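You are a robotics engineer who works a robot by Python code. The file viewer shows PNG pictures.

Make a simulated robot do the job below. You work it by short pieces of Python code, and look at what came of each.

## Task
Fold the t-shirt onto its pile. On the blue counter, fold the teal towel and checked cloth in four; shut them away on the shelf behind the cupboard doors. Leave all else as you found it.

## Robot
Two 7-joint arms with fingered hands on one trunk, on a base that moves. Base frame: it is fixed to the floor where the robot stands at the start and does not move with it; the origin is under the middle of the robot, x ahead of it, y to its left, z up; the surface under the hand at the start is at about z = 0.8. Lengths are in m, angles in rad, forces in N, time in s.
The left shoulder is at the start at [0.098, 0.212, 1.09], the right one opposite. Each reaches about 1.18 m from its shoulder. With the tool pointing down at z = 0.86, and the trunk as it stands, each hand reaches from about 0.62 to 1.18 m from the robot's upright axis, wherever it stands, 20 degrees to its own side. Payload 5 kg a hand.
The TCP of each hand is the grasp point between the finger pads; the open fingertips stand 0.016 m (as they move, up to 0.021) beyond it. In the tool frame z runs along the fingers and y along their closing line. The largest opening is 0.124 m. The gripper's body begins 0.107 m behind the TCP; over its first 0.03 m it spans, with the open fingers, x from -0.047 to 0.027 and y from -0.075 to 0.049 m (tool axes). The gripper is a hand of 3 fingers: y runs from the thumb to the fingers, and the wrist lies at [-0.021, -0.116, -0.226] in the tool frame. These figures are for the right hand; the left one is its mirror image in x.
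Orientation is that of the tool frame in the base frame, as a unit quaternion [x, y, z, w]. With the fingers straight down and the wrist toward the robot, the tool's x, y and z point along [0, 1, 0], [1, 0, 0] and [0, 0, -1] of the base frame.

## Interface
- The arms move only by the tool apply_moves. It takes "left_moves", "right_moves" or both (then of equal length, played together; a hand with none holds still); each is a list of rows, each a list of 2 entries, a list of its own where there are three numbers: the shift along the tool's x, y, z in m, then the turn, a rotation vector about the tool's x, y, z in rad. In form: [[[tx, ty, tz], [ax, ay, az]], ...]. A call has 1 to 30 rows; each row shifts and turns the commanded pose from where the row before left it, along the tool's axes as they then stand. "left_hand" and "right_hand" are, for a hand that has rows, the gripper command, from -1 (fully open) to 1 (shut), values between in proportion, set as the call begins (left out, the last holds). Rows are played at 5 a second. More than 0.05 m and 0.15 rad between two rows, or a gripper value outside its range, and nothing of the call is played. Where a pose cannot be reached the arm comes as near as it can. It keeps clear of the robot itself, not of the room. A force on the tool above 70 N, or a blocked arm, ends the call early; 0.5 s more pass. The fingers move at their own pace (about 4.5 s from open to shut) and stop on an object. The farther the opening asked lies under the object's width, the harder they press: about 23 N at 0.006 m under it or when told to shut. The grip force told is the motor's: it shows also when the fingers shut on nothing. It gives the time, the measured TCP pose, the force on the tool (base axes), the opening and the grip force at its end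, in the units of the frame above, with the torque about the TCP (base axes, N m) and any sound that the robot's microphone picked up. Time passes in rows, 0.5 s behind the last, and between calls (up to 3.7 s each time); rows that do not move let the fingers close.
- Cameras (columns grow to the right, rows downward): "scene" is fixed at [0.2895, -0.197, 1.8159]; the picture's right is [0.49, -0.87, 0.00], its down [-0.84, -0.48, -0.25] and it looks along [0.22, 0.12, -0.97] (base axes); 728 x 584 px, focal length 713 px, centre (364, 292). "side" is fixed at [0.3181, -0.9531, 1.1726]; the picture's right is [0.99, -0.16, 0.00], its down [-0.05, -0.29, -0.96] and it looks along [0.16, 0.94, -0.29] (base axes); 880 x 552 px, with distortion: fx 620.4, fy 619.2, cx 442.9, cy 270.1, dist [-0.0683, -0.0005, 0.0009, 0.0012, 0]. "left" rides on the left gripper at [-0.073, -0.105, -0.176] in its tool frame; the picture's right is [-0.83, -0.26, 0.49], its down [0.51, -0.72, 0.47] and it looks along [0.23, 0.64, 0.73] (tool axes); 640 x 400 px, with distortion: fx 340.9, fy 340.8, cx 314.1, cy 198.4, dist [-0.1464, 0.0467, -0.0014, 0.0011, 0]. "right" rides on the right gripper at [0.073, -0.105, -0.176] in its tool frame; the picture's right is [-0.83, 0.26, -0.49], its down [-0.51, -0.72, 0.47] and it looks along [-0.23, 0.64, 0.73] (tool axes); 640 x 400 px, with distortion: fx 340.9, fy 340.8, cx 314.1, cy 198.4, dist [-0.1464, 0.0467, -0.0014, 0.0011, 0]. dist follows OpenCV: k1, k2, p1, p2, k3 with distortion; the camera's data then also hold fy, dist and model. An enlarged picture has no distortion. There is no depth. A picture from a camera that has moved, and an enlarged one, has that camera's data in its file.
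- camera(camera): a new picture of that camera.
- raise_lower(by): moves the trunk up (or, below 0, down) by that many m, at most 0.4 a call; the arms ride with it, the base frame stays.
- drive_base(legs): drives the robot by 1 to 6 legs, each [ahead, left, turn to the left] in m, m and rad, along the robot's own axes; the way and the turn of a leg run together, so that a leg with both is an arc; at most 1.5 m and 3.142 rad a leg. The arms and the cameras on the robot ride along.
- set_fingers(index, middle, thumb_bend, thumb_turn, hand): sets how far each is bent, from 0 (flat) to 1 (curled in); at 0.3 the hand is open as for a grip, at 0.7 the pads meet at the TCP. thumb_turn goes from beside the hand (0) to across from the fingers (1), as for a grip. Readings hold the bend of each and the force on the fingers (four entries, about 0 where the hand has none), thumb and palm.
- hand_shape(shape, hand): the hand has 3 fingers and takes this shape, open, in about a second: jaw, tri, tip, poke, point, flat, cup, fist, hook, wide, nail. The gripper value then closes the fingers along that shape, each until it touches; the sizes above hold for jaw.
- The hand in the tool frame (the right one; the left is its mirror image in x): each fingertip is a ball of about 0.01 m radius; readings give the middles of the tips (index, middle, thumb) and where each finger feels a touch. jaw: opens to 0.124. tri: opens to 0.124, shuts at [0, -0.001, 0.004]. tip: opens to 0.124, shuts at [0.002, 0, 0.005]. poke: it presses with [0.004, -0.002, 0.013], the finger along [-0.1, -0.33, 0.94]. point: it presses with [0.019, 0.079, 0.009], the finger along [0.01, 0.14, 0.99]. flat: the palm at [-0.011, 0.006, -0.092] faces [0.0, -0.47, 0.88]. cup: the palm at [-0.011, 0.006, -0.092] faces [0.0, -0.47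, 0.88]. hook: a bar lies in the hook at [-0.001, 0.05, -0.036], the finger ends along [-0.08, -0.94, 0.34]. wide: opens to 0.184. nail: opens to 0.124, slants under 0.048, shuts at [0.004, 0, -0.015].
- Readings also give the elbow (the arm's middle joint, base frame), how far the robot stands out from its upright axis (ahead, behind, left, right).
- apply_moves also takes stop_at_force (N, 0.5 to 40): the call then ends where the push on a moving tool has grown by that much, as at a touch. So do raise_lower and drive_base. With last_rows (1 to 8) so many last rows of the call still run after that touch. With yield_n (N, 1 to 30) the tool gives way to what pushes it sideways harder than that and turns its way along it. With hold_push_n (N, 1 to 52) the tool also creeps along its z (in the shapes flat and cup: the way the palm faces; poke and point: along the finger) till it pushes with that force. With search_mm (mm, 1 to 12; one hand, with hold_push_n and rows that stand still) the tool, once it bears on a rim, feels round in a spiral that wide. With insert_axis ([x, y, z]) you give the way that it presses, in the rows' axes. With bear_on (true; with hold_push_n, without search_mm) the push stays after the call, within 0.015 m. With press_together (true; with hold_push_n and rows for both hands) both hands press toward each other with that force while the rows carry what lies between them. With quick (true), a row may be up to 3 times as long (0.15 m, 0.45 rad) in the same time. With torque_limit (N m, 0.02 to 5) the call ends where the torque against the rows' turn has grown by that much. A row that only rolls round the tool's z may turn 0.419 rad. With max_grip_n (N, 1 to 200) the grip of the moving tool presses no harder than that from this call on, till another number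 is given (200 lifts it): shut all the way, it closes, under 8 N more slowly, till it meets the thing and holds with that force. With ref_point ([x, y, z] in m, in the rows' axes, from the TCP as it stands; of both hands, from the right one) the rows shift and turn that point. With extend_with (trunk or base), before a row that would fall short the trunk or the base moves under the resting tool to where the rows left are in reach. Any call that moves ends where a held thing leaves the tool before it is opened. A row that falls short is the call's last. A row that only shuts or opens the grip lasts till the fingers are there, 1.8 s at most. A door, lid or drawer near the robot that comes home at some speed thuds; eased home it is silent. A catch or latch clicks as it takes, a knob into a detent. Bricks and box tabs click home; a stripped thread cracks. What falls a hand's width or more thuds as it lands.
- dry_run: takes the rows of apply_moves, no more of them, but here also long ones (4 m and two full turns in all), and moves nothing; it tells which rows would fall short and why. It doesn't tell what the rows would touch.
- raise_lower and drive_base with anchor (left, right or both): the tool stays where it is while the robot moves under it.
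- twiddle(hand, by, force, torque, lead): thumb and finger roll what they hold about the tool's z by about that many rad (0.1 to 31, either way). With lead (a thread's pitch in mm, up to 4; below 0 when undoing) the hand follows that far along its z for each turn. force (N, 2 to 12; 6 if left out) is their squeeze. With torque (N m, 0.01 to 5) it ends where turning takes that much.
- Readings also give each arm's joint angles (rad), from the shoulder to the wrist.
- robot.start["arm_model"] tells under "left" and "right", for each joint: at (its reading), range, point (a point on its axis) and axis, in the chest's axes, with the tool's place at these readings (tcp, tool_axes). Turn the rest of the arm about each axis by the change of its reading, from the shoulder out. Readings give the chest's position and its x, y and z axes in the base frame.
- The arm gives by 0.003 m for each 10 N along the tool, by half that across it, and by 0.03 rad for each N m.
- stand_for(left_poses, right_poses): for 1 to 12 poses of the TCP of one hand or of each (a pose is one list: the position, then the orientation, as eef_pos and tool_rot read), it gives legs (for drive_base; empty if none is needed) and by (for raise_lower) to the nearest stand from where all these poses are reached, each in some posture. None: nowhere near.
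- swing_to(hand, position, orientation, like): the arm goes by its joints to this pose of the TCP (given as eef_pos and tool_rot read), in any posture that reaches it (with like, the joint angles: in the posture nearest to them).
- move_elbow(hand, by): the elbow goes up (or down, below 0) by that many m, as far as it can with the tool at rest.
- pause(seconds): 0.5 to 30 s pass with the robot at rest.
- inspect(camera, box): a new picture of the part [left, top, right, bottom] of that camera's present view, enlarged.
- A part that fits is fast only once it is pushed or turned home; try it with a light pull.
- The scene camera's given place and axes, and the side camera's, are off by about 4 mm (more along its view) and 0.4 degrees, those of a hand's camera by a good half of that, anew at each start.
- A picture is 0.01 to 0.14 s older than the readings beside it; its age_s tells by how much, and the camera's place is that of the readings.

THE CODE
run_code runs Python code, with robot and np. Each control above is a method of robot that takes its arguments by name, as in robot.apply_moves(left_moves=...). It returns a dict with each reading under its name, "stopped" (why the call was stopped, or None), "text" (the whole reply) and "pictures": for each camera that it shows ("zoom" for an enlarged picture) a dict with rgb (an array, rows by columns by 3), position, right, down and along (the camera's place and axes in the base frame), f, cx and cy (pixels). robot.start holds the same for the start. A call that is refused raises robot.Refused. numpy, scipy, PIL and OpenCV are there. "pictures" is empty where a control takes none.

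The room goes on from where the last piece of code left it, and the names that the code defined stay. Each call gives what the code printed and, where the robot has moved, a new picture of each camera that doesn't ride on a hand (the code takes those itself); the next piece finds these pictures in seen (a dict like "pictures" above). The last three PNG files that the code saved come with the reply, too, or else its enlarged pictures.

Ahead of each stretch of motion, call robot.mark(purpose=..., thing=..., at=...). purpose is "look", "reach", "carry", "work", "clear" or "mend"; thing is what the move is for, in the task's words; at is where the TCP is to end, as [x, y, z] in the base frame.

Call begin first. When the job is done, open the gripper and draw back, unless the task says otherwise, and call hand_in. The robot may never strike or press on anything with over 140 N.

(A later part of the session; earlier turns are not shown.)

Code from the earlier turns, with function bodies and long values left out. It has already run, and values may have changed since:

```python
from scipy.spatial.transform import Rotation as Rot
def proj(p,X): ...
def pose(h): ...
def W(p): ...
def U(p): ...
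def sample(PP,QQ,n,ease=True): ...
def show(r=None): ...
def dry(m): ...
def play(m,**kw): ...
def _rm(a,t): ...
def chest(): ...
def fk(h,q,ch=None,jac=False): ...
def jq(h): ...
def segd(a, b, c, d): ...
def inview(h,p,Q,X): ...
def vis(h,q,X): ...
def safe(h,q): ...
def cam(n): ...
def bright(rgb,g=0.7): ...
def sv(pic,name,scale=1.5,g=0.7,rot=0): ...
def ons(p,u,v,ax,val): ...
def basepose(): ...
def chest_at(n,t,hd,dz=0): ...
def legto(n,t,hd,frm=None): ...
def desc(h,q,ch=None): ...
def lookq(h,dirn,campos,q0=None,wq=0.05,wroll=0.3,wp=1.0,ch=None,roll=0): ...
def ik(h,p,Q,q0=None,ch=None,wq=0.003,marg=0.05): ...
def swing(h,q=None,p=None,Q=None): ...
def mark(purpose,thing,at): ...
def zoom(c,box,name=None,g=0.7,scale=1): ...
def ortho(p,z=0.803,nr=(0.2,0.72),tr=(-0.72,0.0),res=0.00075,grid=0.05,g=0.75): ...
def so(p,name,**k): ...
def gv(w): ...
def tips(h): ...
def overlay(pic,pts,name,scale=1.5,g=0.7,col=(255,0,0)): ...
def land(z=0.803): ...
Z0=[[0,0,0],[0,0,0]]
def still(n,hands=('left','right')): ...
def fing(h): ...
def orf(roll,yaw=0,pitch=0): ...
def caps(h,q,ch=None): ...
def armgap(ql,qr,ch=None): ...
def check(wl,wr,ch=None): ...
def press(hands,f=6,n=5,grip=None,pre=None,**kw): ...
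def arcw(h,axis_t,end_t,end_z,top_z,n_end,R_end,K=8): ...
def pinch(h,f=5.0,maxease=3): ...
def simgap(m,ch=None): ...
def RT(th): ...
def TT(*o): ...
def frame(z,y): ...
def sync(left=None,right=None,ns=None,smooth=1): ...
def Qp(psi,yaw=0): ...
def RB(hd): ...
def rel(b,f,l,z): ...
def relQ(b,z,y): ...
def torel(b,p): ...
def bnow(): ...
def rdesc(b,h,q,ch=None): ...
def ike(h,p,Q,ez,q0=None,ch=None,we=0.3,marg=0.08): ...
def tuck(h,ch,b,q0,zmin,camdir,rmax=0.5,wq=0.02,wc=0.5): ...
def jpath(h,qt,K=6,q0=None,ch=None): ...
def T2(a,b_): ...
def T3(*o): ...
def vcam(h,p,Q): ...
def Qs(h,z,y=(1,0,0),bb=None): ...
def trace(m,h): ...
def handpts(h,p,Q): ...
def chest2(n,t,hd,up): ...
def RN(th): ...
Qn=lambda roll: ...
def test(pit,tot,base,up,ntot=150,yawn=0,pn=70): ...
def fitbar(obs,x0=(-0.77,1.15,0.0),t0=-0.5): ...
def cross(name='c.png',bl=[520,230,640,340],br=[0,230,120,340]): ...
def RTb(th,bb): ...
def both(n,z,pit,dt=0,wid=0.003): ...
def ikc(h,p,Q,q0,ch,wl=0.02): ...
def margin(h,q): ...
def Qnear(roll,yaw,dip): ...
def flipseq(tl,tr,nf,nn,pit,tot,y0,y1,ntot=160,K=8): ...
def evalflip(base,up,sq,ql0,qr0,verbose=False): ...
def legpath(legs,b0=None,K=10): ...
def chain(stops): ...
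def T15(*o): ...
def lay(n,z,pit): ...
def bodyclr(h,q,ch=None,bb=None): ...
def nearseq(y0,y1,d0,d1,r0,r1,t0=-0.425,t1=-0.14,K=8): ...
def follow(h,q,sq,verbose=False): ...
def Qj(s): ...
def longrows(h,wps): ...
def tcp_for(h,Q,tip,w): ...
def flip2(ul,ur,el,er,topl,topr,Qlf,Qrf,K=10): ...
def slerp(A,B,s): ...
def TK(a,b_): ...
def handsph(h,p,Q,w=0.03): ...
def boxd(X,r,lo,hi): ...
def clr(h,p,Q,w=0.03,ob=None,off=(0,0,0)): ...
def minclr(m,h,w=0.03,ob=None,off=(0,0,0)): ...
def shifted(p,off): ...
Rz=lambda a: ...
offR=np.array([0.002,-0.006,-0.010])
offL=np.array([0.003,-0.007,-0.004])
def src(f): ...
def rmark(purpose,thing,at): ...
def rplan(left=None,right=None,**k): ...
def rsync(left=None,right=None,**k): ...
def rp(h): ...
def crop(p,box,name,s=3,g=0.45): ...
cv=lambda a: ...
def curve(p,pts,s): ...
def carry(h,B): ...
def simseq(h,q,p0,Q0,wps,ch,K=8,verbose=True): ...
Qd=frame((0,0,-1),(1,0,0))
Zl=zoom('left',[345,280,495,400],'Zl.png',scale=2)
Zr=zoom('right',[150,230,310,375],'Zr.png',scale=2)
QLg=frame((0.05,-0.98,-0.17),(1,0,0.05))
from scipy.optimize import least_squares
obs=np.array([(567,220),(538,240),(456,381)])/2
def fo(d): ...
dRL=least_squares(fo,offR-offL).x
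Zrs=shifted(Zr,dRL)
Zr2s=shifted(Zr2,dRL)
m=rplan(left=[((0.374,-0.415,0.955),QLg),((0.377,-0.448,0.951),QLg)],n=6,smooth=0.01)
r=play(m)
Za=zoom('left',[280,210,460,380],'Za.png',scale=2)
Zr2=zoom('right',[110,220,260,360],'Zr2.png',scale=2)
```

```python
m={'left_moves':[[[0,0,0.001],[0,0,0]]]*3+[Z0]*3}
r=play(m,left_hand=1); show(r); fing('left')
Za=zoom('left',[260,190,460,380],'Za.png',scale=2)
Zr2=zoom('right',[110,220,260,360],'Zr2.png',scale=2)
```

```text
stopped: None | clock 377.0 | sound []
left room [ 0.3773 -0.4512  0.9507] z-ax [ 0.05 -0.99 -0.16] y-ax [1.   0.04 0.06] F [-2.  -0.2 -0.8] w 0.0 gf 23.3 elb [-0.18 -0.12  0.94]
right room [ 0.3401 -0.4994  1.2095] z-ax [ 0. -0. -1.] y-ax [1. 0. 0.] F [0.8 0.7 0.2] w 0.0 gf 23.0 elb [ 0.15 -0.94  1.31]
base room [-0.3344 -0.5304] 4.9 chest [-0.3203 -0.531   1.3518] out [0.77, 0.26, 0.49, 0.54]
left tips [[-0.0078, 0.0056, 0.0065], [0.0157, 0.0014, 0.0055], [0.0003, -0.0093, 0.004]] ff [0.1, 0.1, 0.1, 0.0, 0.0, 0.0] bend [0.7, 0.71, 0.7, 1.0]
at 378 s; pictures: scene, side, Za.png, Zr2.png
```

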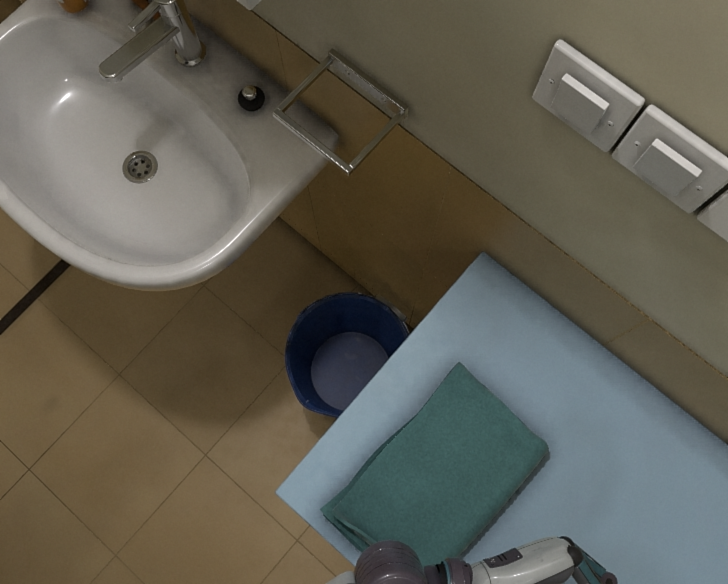

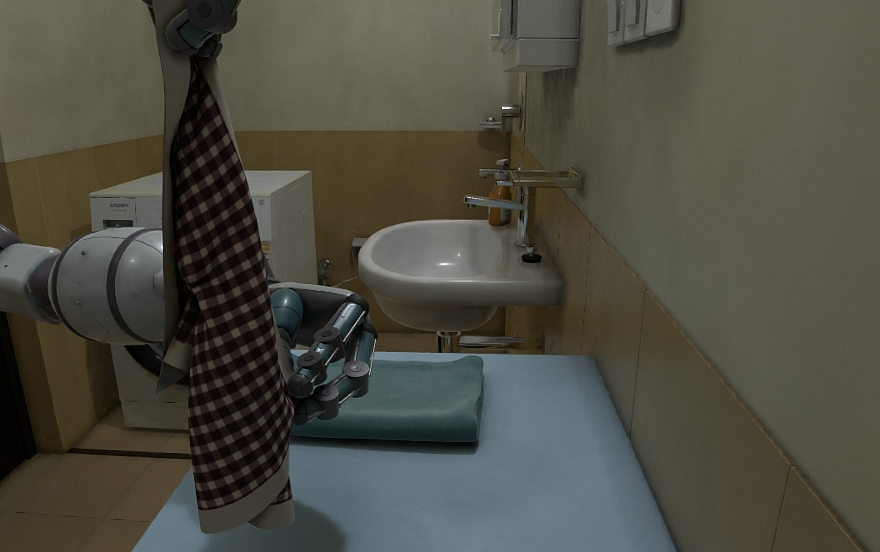

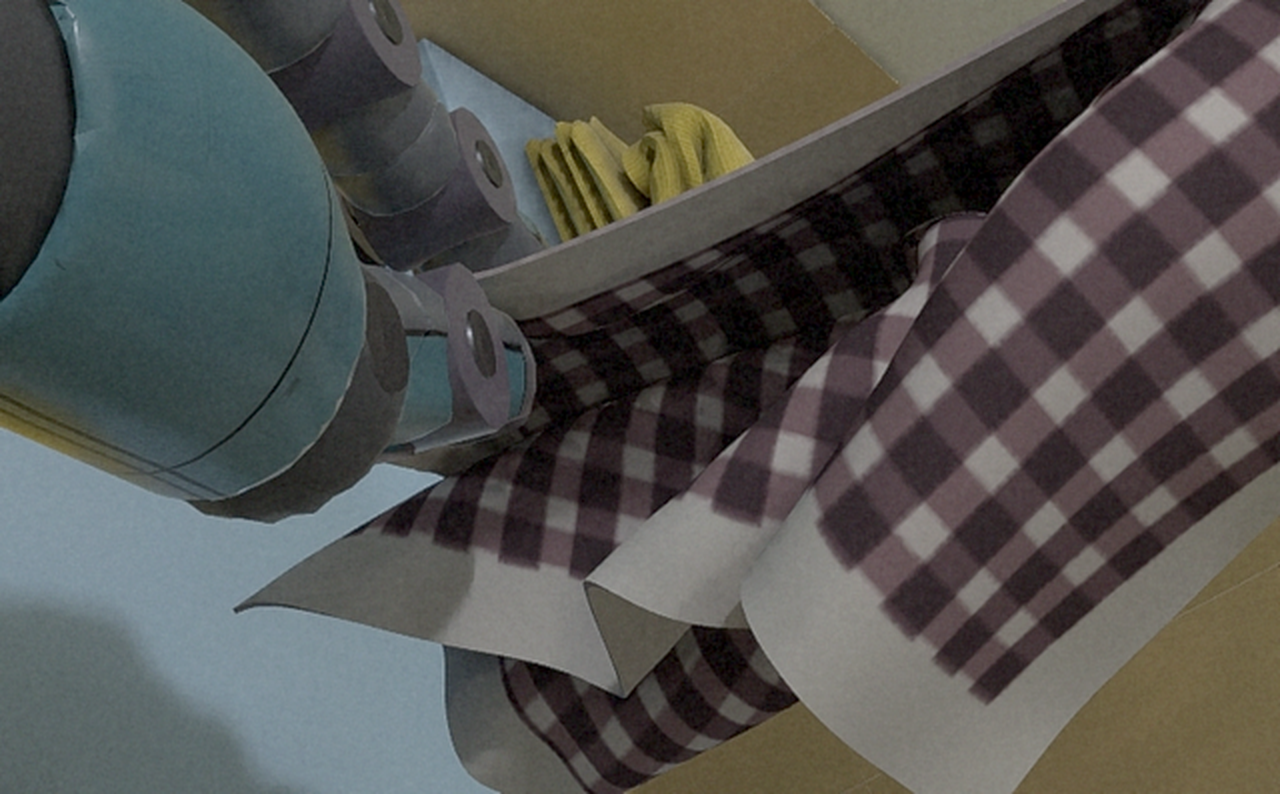

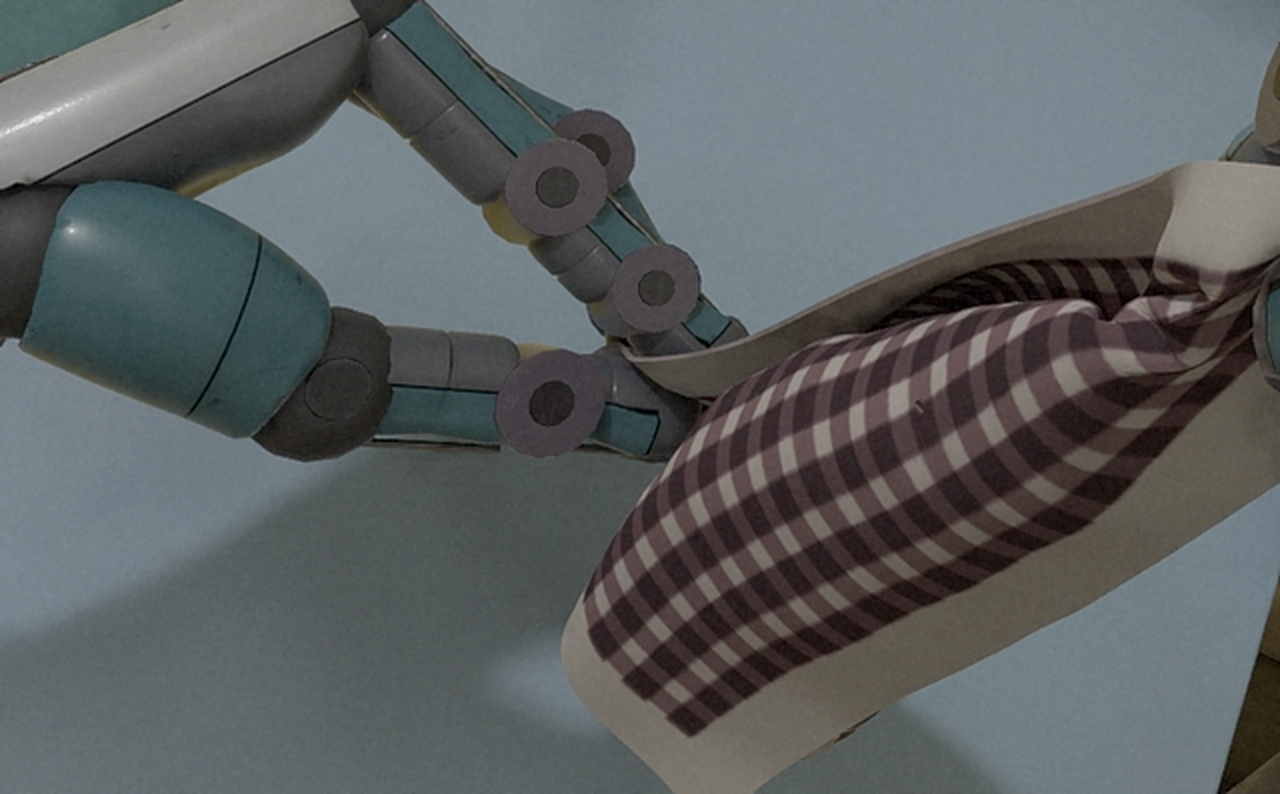

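```python
fing('right')
m=rplan(left=[((0.30,-0.435,1.04),QLg*Rot.from_rotvec((QLg.inv()*Qd).as_rotvec()*0.5)),((0.205,-0.453,1.06),Qd)],right=[((0.29,-0.62,1.16),Qd),((0.205,-0.708,1.066),Qd)],n=16,smooth=0.05)
tl_,tr_=trace(m,'left'),trace(m,'right')
print([round(float(np.linalg.norm(a[0]-b_[0])),3) for a,b_ in zip(tl_,tr_)])
g_=simgap(m);print(g_);dry(m)
for h in('left','right'): desc(h,g_[2][h])
```

```text
right tips [[0.0098, 0.0047, 0.0056], [-0.015, 0.0039, 0.0046], [-0.0025, -0.0054, 0.0046]] ff [0.0, 0.0, 0.1, 0.0, 0.0, 0.1] bend [0.69, 0.71, 0.7, 1.0]
[0.259, 0.247, 0.236, 0.227, 0.221, 0.218, 0.218, 0.219, 0.222, 0.225, 0.228, 0.232, 0.238, 0.245, 0.251, 0.255]
((np.float64(0.059), 'cam', 'cam'), 15, {'left': array([ 1.0444,  0.5542, -0.9039,  2.3343,  0.5123, -1.883 ,  1.0677]), 'right': array([ 1.4086,  1.1829, -1.2791,  2.4626,  0.7737, -1.4816,  1.3499])})
every row is in reach
left fingertips at the last pose, as now bent (base frame): [[0.114, -0.496, 1.055], [0.116, -0.471, 1.056], [0.102, -0.483, 1.057]]
right fingertips at the last pose, as now bent (base frame): [[0.068, -0.725, 1.059], [0.062, -0.749, 1.06], [0.054, -0.735, 1.061]]
 q [ 1.04  0.55 -0.9   2.33  0.51 -1.88  1.07] tcp [ 0.21 -0.45  1.06] cam [ 0.1  -0.53  1.24] along [ 0.64  0.23 -0.73] right [-0.26 -0.83 -0.49] elb [-0.02 -0.06  1.07] wr [ 0.09 -0.43  1.29]
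 q [ 1.41  1.18 -1.28  2.46  0.77 -1.48  1.35] tcp [ 0.21 -0.71  1.07] cam [ 0.1  -0.63  1.24] along [ 0.64 -0.23 -0.73] right [ 0.26 -0.83  0.49] elb [-0.05 -1.15  1.27] wr [ 0.09 -0.73  1.29]
at 378 s; pictures: scene, side
```

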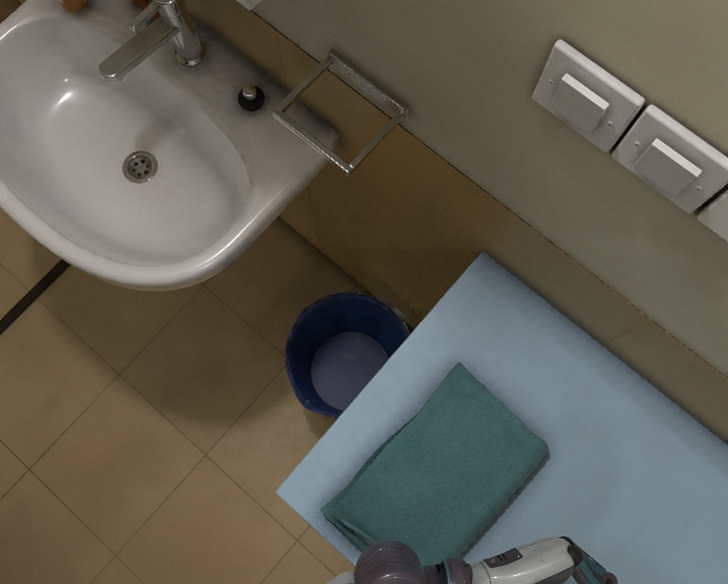

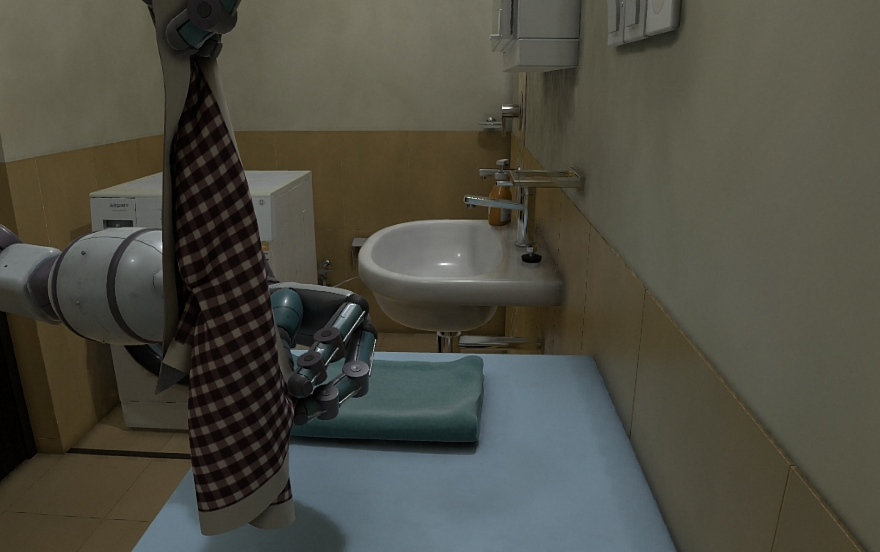

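```python
tL,tR=-0.453,-0.708
def both(seq,dz=0.006,dn=0.0):
    return ([((n,tL,z),RT(-pt)*Qd) for n,z,pt in seq],[((n+dn,tR,z+dz),RT(-pt)*Qd) for n,z,pt in seq])
seq=[(0.195,1.0,0),(0.20,0.93,0),(0.26,0.87,0),(0.40,0.88,0),(0.36,0.91,15),(0.29,0.88,35),(0.245,0.838,45)]
L_,R_=both(seq)
L_=[((0.29,-0.435,1.02),QLg*Rot.from_rotvec((QLg.inv()*Qd).as_rotvec()*0.5))]+L_
R_=[((0.28,-0.61,1.14),Qd)]+R_
chn=None
simseq('left',jq('left'),*pose('left'),L_,chn);simseq('right',jq('right'),*pose('right'),R_,chn)
r=robot.dry_run(left_moves=longrows('left',[(W(np.array(p)),Q) for p,Q in L_]),right_moves=longrows('right',[(W(np.array(p)),Q) for p,Q in R_]));print(r['text'])
```

```text
left err 0.000 marg 0.41 q [ 0.68  0.67 -0.54  2.11  0.83 -1.07  0.97] elb [-0.16 -0.02  1.01] wr [ 0.17 -0.27  1.17] ang 40
left err 0.000 marg 0.19 q [ 0.91  0.56 -0.92  2.33  0.38 -1.8   1.03] elb [-0.07 -0.06  1.03] wr [ 0.08 -0.43  1.23] ang 40
left err 0.000 marg 0.19 q [ 0.83  0.59 -0.97  2.25  0.28 -1.66  1.04] elb [-0.1  -0.06  1.01] wr [ 0.08 -0.43  1.16] ang 0
left err 0.000 marg 0.28 q [ 0.83  0.56 -0.99  2.05  0.26 -1.49  0.99] elb [-0.09 -0.07  1.  ] wr [ 0.14 -0.43  1.1 ] ang 0
left err 0.000 marg 0.50 q [ 0.99  0.43 -0.96  1.7   0.36 -1.37  0.86] elb [-0.02 -0.12  1.03] wr [ 0.28 -0.43  1.11] ang 0
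left err 0.000 marg 0.57 q [ 0.88  0.52 -0.98  1.95  0.07 -1.3   1.  ] elb [-0.07 -0.08  1.01] wr [ 0.19 -0.43  1.1 ] ang 15
left err 0.000 marg 0.44 q [ 0.63  0.6  -1.05  2.07 -0.52 -1.12  1.26] elb [-0.17 -0.06  0.97] wr [ 0.07 -0.43  1.  ] ang 20
left err 0.000 marg 0.44 q [ 0.48  0.62 -1.09  2.02 -0.94 -1.04  1.5 ] elb [-0.23 -0.06  0.95] wr [ 0.   -0.43  0.92] ang 10
right err 0.000 marg 0.26 q [ 1.57  0.87 -1.24  2.26  0.89 -1.66  1.34] elb [ 0.07 -1.06  1.28] wr [ 0.16 -0.63  1.37] ang 0
right err 0.000 marg 0.06 q [ 1.32  1.18 -1.36  2.45  0.62 -1.42  1.4 ] elb [-0.05 -1.15  1.25] wr [ 0.08 -0.73  1.23] ang 0
right err 0.000 marg 0.07 q [ 1.22  1.15 -1.43  2.38  0.47 -1.34  1.43] elb [-0.06 -1.14  1.22] wr [ 0.08 -0.73  1.16] ang 0
right err 0.000 marg 0.16 q [ 1.2   1.07 -1.45  2.18  0.43 -1.21  1.4 ] elb [-0.03 -1.12  1.2 ] wr [ 0.14 -0.73  1.1 ] ang 0
right err 0.000 marg 0.38 q [ 1.31  0.93 -1.41  1.84  0.6  -1.1   1.2 ] elb [ 0.02 -1.08  1.2 ] wr [ 0.28 -0.73  1.11] ang 0
right err 0.000 marg 0.44 q [ 1.21  1.03 -1.4   2.07  0.21 -1.13  1.44] elb [-0.02 -1.11  1.19] wr [ 0.19 -0.73  1.1 ] ang 15
right err 0.000 marg 0.33 q [ 0.95  1.06 -1.47  2.18 -0.49 -1.23  1.76] elb [-0.07 -1.12  1.15] wr [ 0.07 -0.73  1.  ] ang 20
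right err 0.000 marg 0.33 q [ 0.81  1.03 -1.54  2.12 -0.87 -1.33  1.93] elb [-0.1  -1.12  1.11] wr [ 0.   -0.73  0.92] ang 10
every row is in reach
left fingertips at the last pose, as now bent (base frame): [[0.156, -0.503, 0.838], [0.158, -0.478, 0.836], [0.147, -0.491, 0.829]]
right fingertips at the last pose, as now bent (base frame): [[0.11, -0.733, 0.842], [0.103, -0.757, 0.842], [0.098, -0.743, 0.836]]
at 378 s; pictures: scene, side
```

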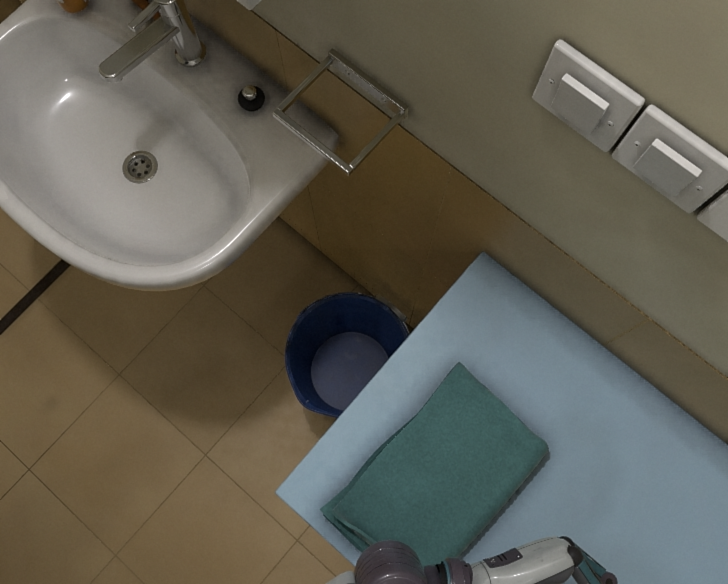

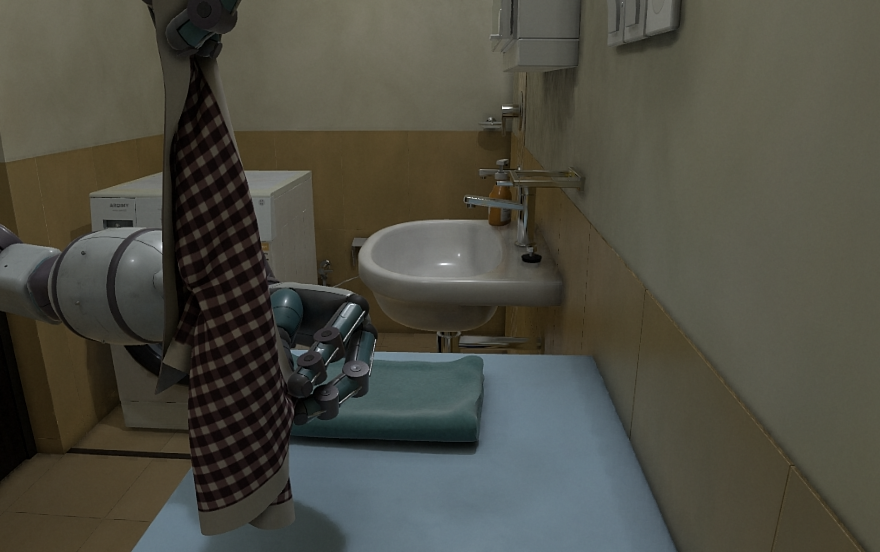

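```python
rmark('work','checked cloth',(0.198,-0.58,0.99))
m=rplan(left=[L_[0],((0.198,tL,0.99),Qd)],right=[R_[0],((0.198,tR,0.996),Qd)],n=15,smooth=0.06)
tl_,tr_=trace(m,'left'),trace(m,'right')
print([round(float(np.linalg.norm(a[0]-b_[0])),3) for a,b_ in zip(tl_,tr_)],simgap(m)[0])
r=play(m);show(r)
Pl=cam('left');Pr=cam('right');sv(Pl,'Pl.png',2);sv(Pr,'Pr.png',2)
```

```text
[0.258, 0.245, 0.232, 0.223, 0.216, 0.213, 0.213, 0.215, 0.219, 0.223, 0.229, 0.236, 0.243, 0.251, 0.255] (np.float64(0.059), 'cam', 'cam')
stopped: None | clock 381.8 | sound []
left room [ 0.1981 -0.4532  0.991 ] z-ax [-0.  0. -1.] y-ax [ 1.  0. -0.] F [-0.3 -0.5 -0.5] w 0.0 gf 22.8 elb [-0.06 -0.05  1.04]
right room [ 0.1976 -0.7068  0.996 ] z-ax [ 0.    0.01 -1.  ] y-ax [ 1. -0.  0.] F [0.8 0.6 0.7] w 0.0 gf 22.7 elb [-0.05 -1.15  1.24]
base room [-0.3344 -0.5305] 4.9 chest [-0.3199 -0.5313  1.3513] out [0.59, 0.26, 0.54, 0.72]
at 382 s; pictures: scene, side, Pl.png, Pr.png
```

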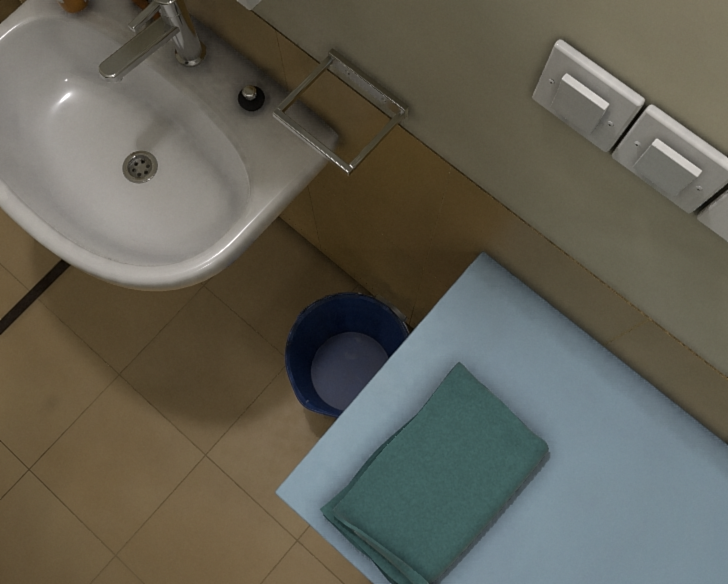

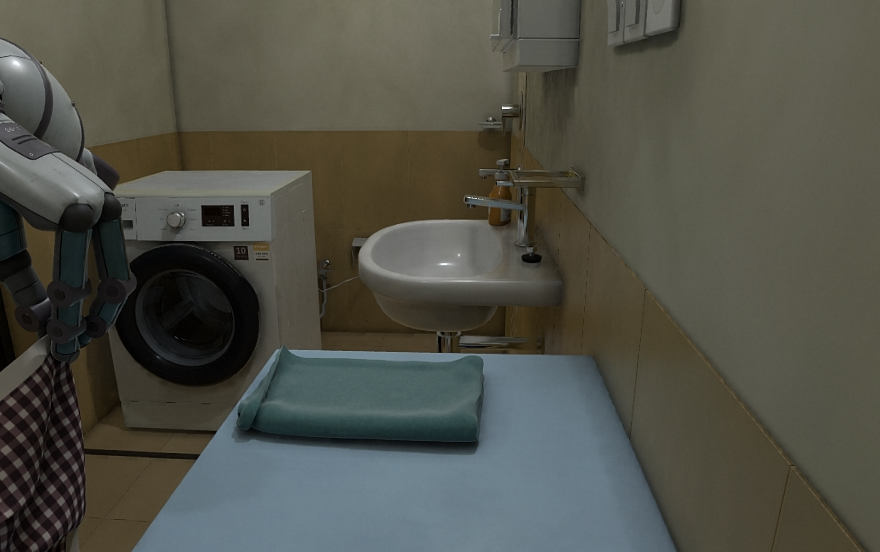

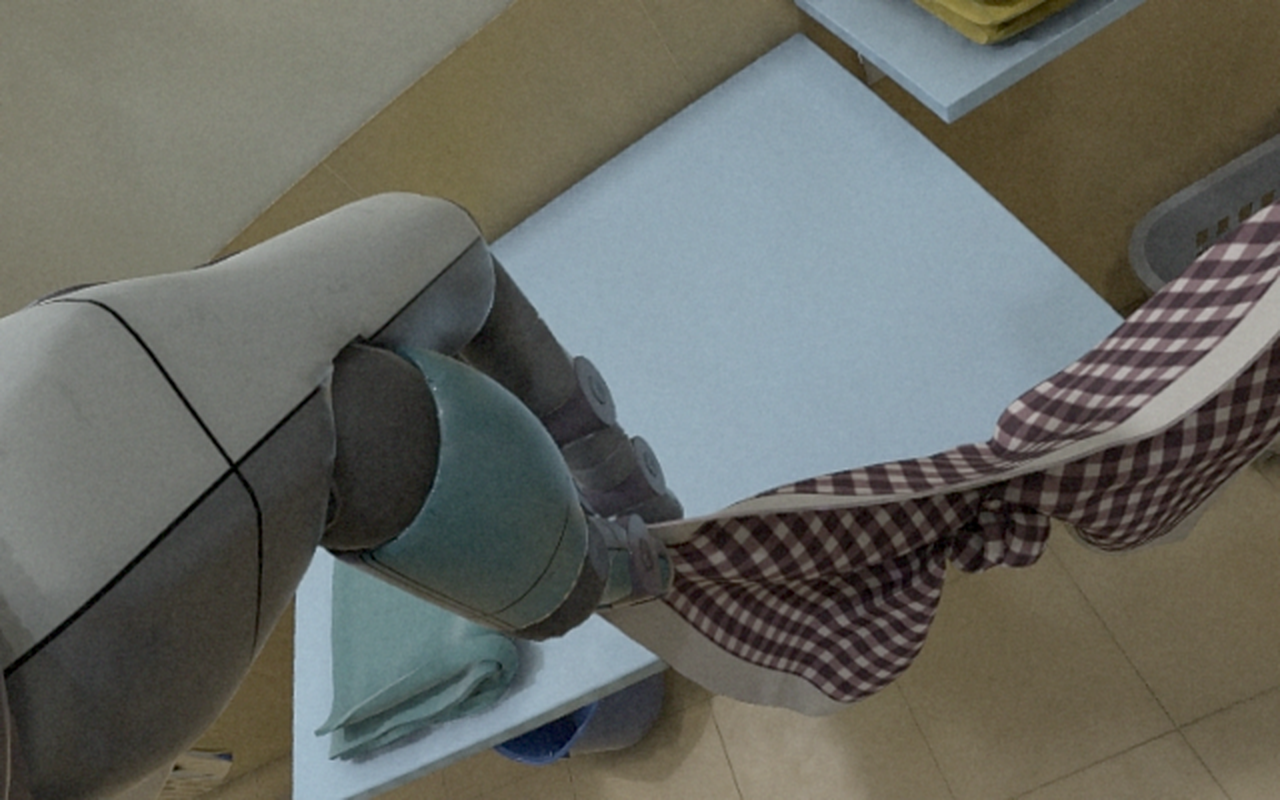

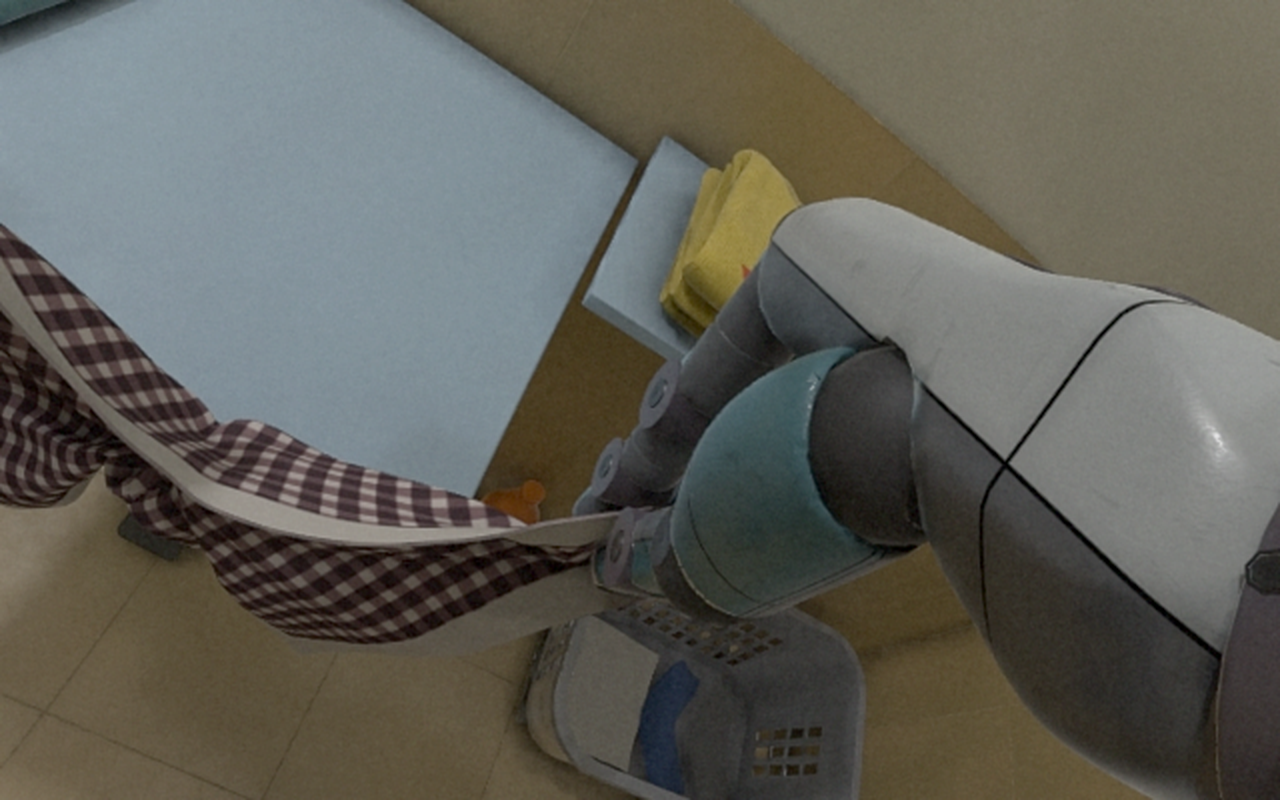

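```python
Zl=zoom('left',[300,90,640,380],'Zl.png',scale=2)
Zr=zoom('right',[0,100,340,350],'Zr.png',scale=2)
Zd=zoom('side',[0,300,200,552],'Zd.png',scale=1.5)
```

```text
at 383 s; pictures: Zl.png, Zr.png, Zd.png
```

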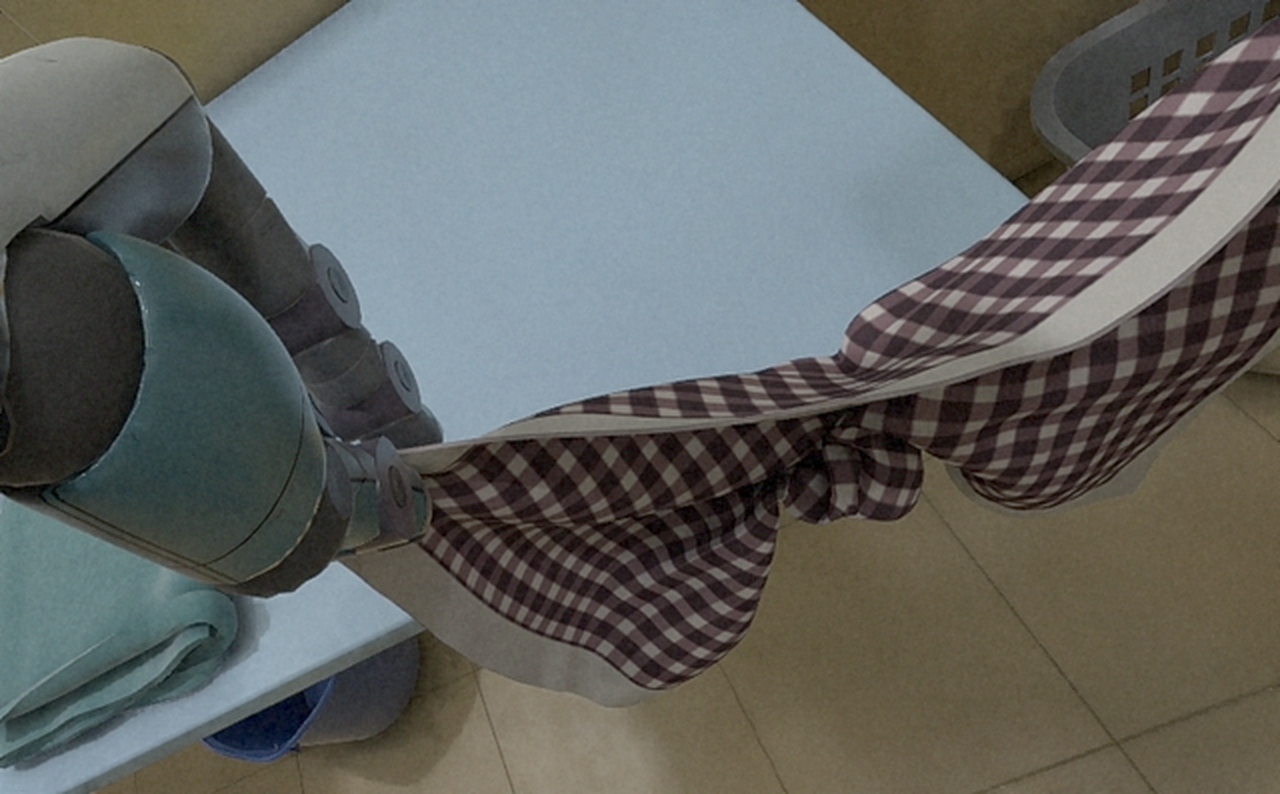

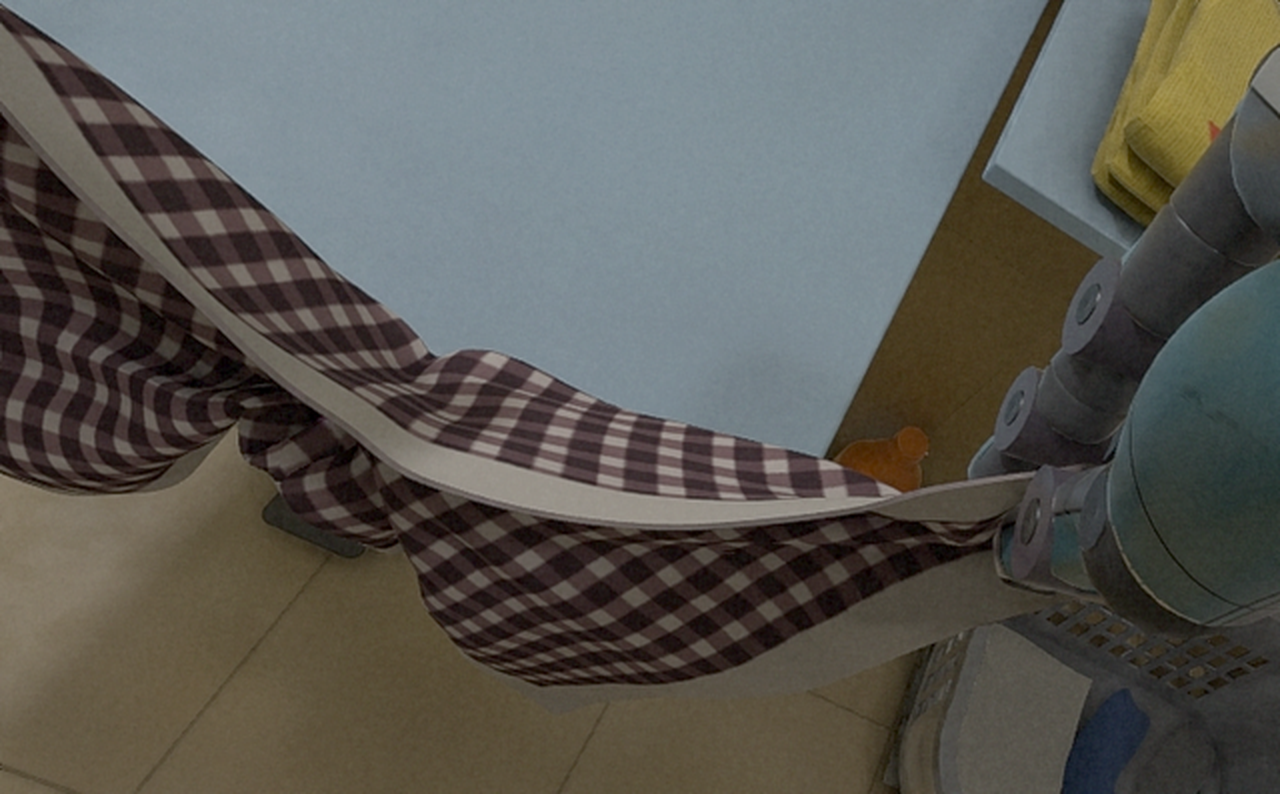

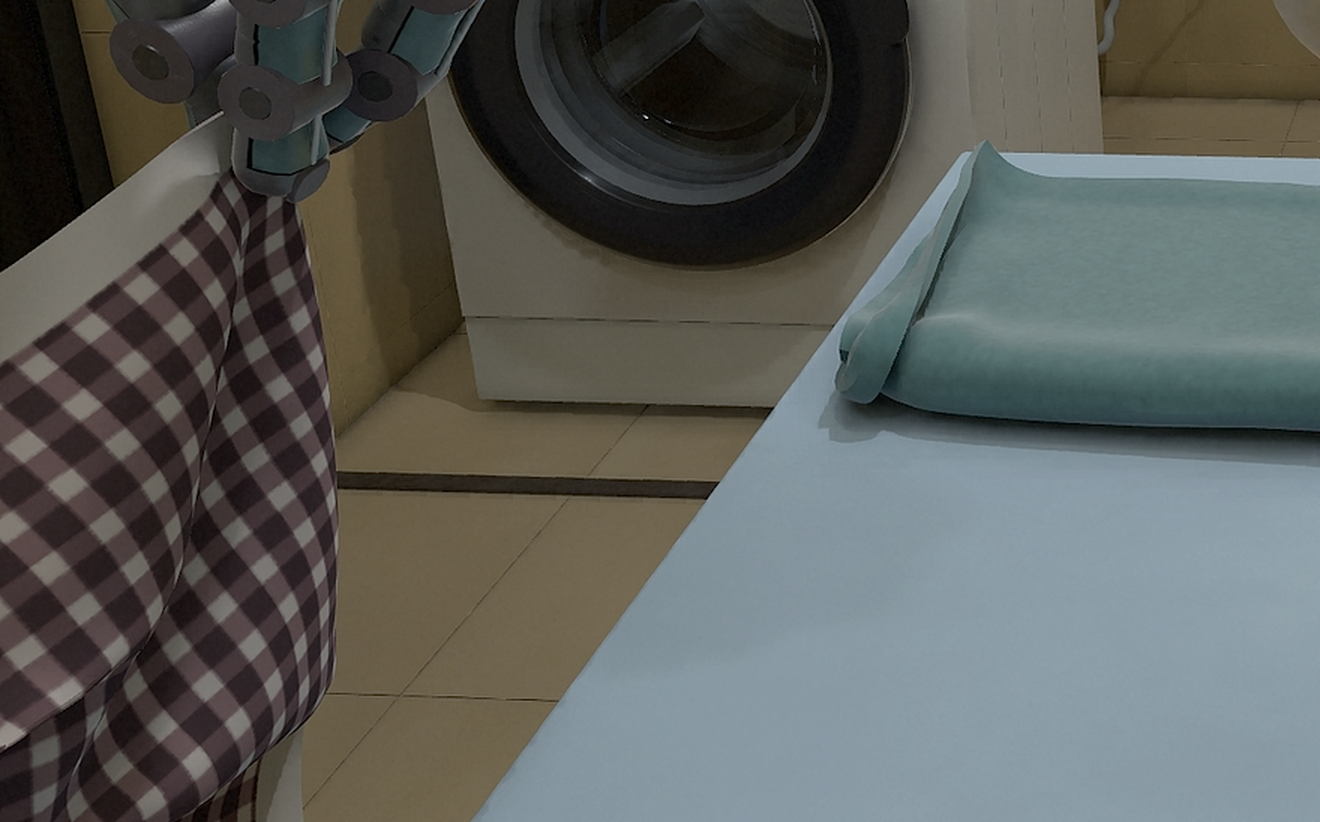

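```python
Zrs=shifted(Zr,offR-offL)
print('kink',TT((Zl,838/2,355/2),(Zrs,440/2,358/2)))
HR=np.array([(0,105),(100,210),(200,318),(300,400),(400,472),(500,510),(600,526),(700,530),(800,523),(880,508),(950,487),(1035,474)])/2
pts=[]
for u,v in [(500,441),(600,437),(700,428),(800,415),(900,397),(1000,370),(1080,346),(1180,280),(1270,200)]:
    def f(z):
        X=ons(Zl,u/2,v/2,2,z);uv=proj(Zrs,W(X))[0][0];return abs(uv[1]-np.interp(uv[0],HR[:,0],HR[:,1],left=-999))
    zs=np.arange(0.88,1.02,0.001);e=[f(z) for z in zs];z=zs[int(np.argmin(e))];pts.append(ons(Zl,u/2,v/2,2,z));print(pts[-1],round(min(e),1))
print(U(tips('left')),U(tips('right')))
```

```text
kink (array([ 0.1935, -0.5705,  0.9254]), [0.003, 0.003])
[ 0.1981 -0.4822  0.972 ] 64.9
[ 0.1757 -0.5084  0.994 ] 32.1
[ 0.1596 -0.5277  1.012 ] 4.3
[ 0.1527 -0.5435  1.014 ] 0.4
[ 0.1468 -0.5576  1.017 ] 0.4
[ 0.1431 -0.5712  1.019 ] 8.0
[ 0.1733 -0.6194  0.917 ] 0.0
[ 0.1658 -0.6302  0.952 ] 0.2
[ 0.1665 -0.6442  0.969 ] 0.3
[[ 0.2035 -0.4617  0.985 ]
 [ 0.1989 -0.4377  0.9867]
 [ 0.1888 -0.453   0.987 ]] [[ 0.2023 -0.697   0.9905]
 [ 0.2015 -0.7218  0.9913]
 [ 0.1922 -0.7093  0.9914]]
at 383 s; pictures: none, as the robot has not moved
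```

```python
for u,v in[(1045,0),(935,230),(826,455)]: print('R edge',ons(Zr,u/2,v/2,2,0.81))
for u,v in[(797,0),(910,97),(1028,197)]: print('R edge by left',ons(Zl,u/2,v/2,2,0.804))
for u,v in[(0,775),(200,703),(415,622)]: print('front edge by left',ons(Zl,u/2,v/2,2,0.804))
for u,v in[(800,693),(920,648),(1040,612)]: print('R border',ons(Zr,u/2,v/2,0,0.195))
for u,v in[(345,565),(420,625),(520,682)]: print('L border',ons(Zl,u/2,v/2,0,0.195))
print('top edge R',ons(Zr,1035/2,474/2,0,0.197),ons(Zr,1110/2,463/2,0,0.197),'L',ons(Zl,400/2,448/2,0,0.197))
```

```text
R edge [ 0.6352 -0.6737  0.81  ]
R edge [ 0.4148 -0.6767  0.81  ]
R edge [ 0.2777 -0.6781  0.81  ]
R edge by left [ 0.4344 -0.6891  0.804 ]
R edge by left [ 0.3435 -0.6888  0.804 ]
R edge by left [ 0.2714 -0.6889  0.804 ]
front edge by left [ 0.2513 -0.1029  0.804 ]
front edge by left [ 0.237  -0.2455  0.804 ]
front edge by left [ 0.2258 -0.3726  0.804 ]
R border [ 0.195  -0.7114  0.7923]
R border [ 0.195  -0.7203  0.8889]
R border [ 0.195  -0.7291  0.9499]
L border [ 0.195  -0.4206  0.9558]
L border [ 0.195  -0.4082  0.8842]
L border [ 0.195  -0.3962  0.7574]
top edge R [ 0.197  -0.6959  1.0043] [ 0.197  -0.7041  1.0216] L [ 0.197  -0.4633  0.9955]
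at 383 s; pictures: none, as the robot has not moved
```

```python
tL,tR=-0.418,-0.688
m=rplan(left=[((0.198,tL,0.95),Qd)],right=[((0.198,tR,0.956),Qd)],n=6)
r=play(m);show(r)
Zl=zoom('left',[300,90,640,380],'Zl.png',scale=2)
Zr=zoom('right',[0,100,340,350],'Zr.png',scale=2)
```

```text
stopped: None | clock 384.8 | sound []
left room [ 0.1981 -0.4179  0.9498] z-ax [-0.  0. -1.] y-ax [ 1.  0. -0.] F [-0.  -0.4 -0.3] w 0.0 gf 22.9 elb [-0.1  -0.02  1.04]
right room [ 0.1986 -0.6879  0.956 ] z-ax [ 0. -0. -1.] y-ax [ 1. -0.  0.] F [0.6 0.7 0.7] w 0.0 gf 23.1 elb [-0.04 -1.13  1.22]
base room [-0.3344 -0.5305] 4.9 chest [-0.3196 -0.5312  1.3505] out [0.59, 0.26, 0.58, 0.7]
at 385 s; pictures: scene, side, Zl.png, Zr.png
```

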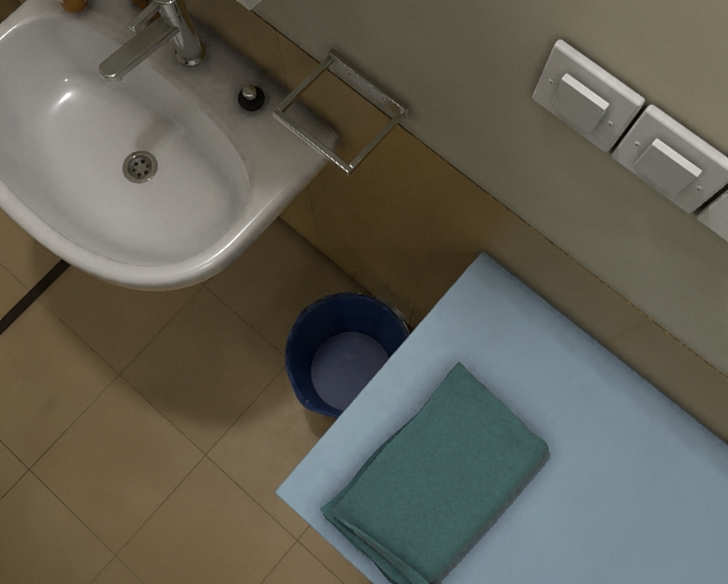

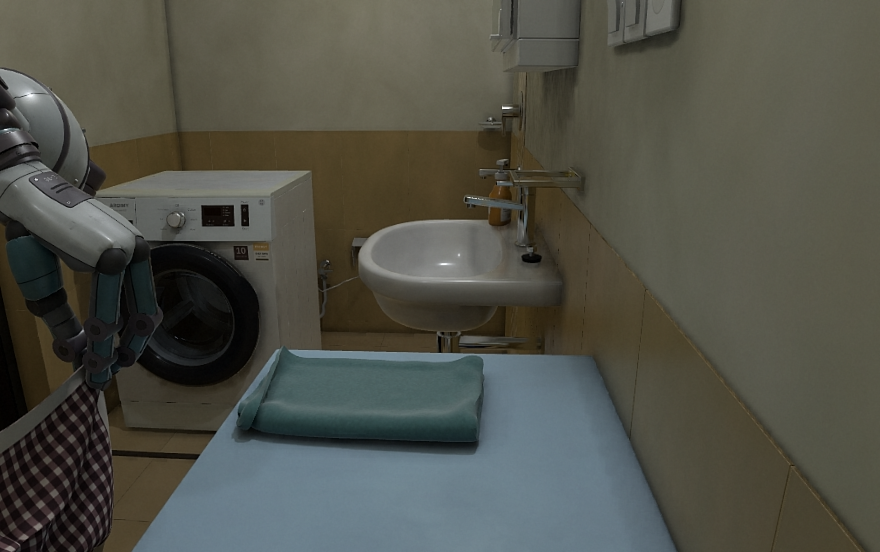

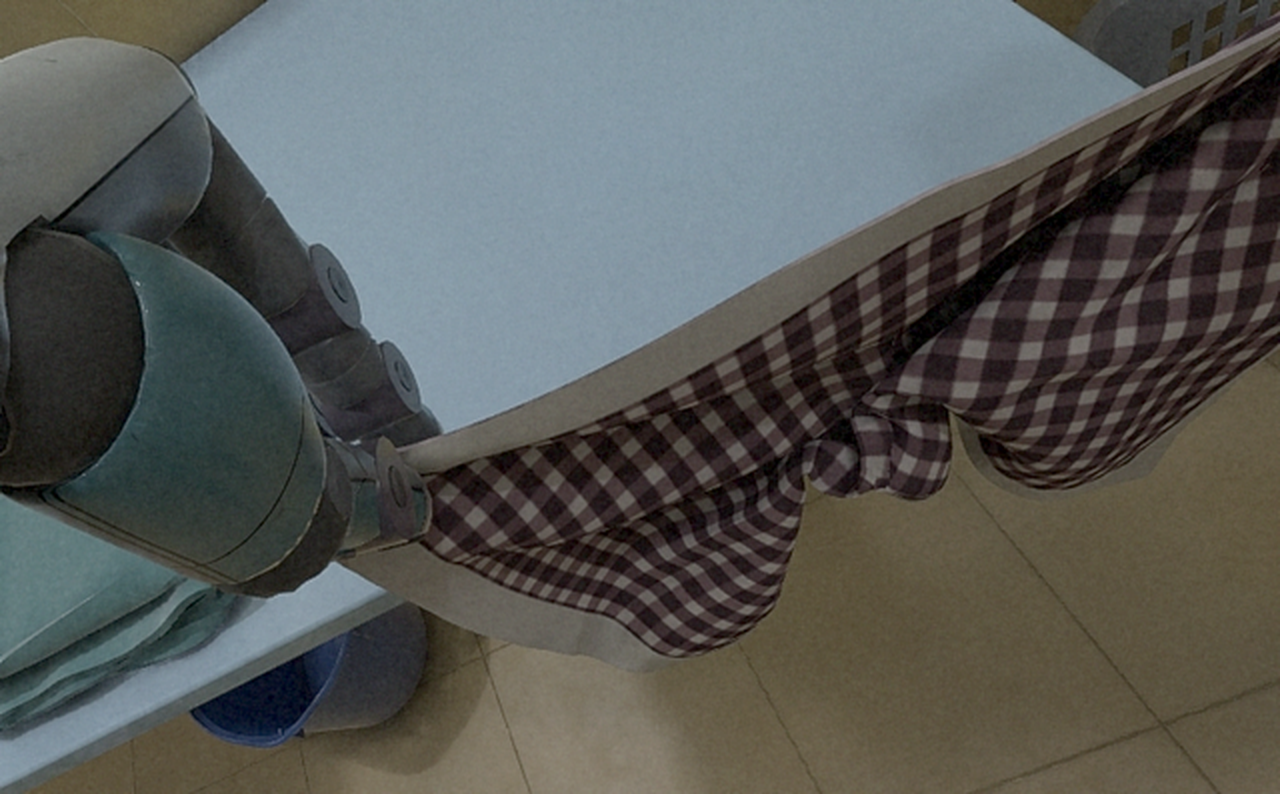

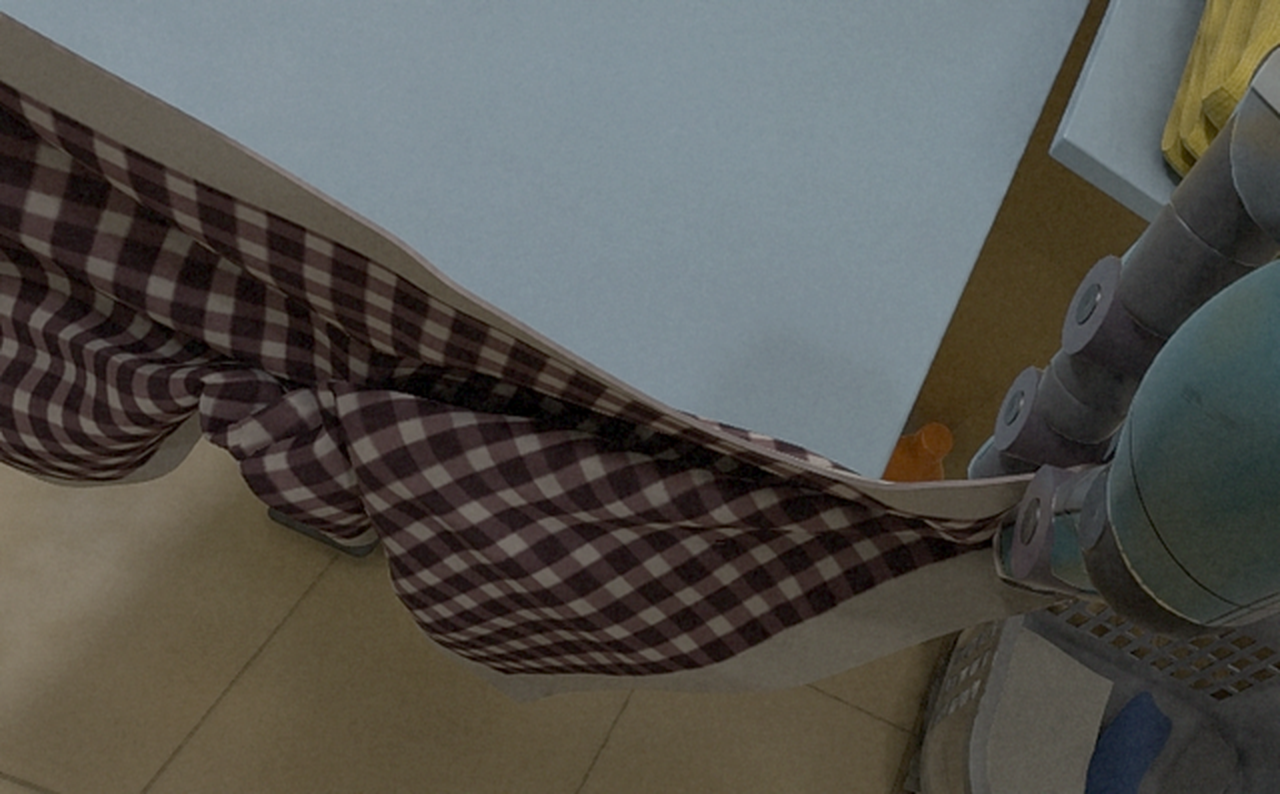

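```python
Zl2=zoom('left',[475,190,575,275],'Zl2.png',scale=2,g=0.55)
Zr2=zoom('right',[50,180,150,270],'Zr2.png',scale=2,g=0.55)
Zd=zoom('side',[0,380,140,552],'Zd.png',scale=1.5,g=0.55)
```

```text
at 385 s; pictures: Zl2.png, Zr2.png, Zd.png
```

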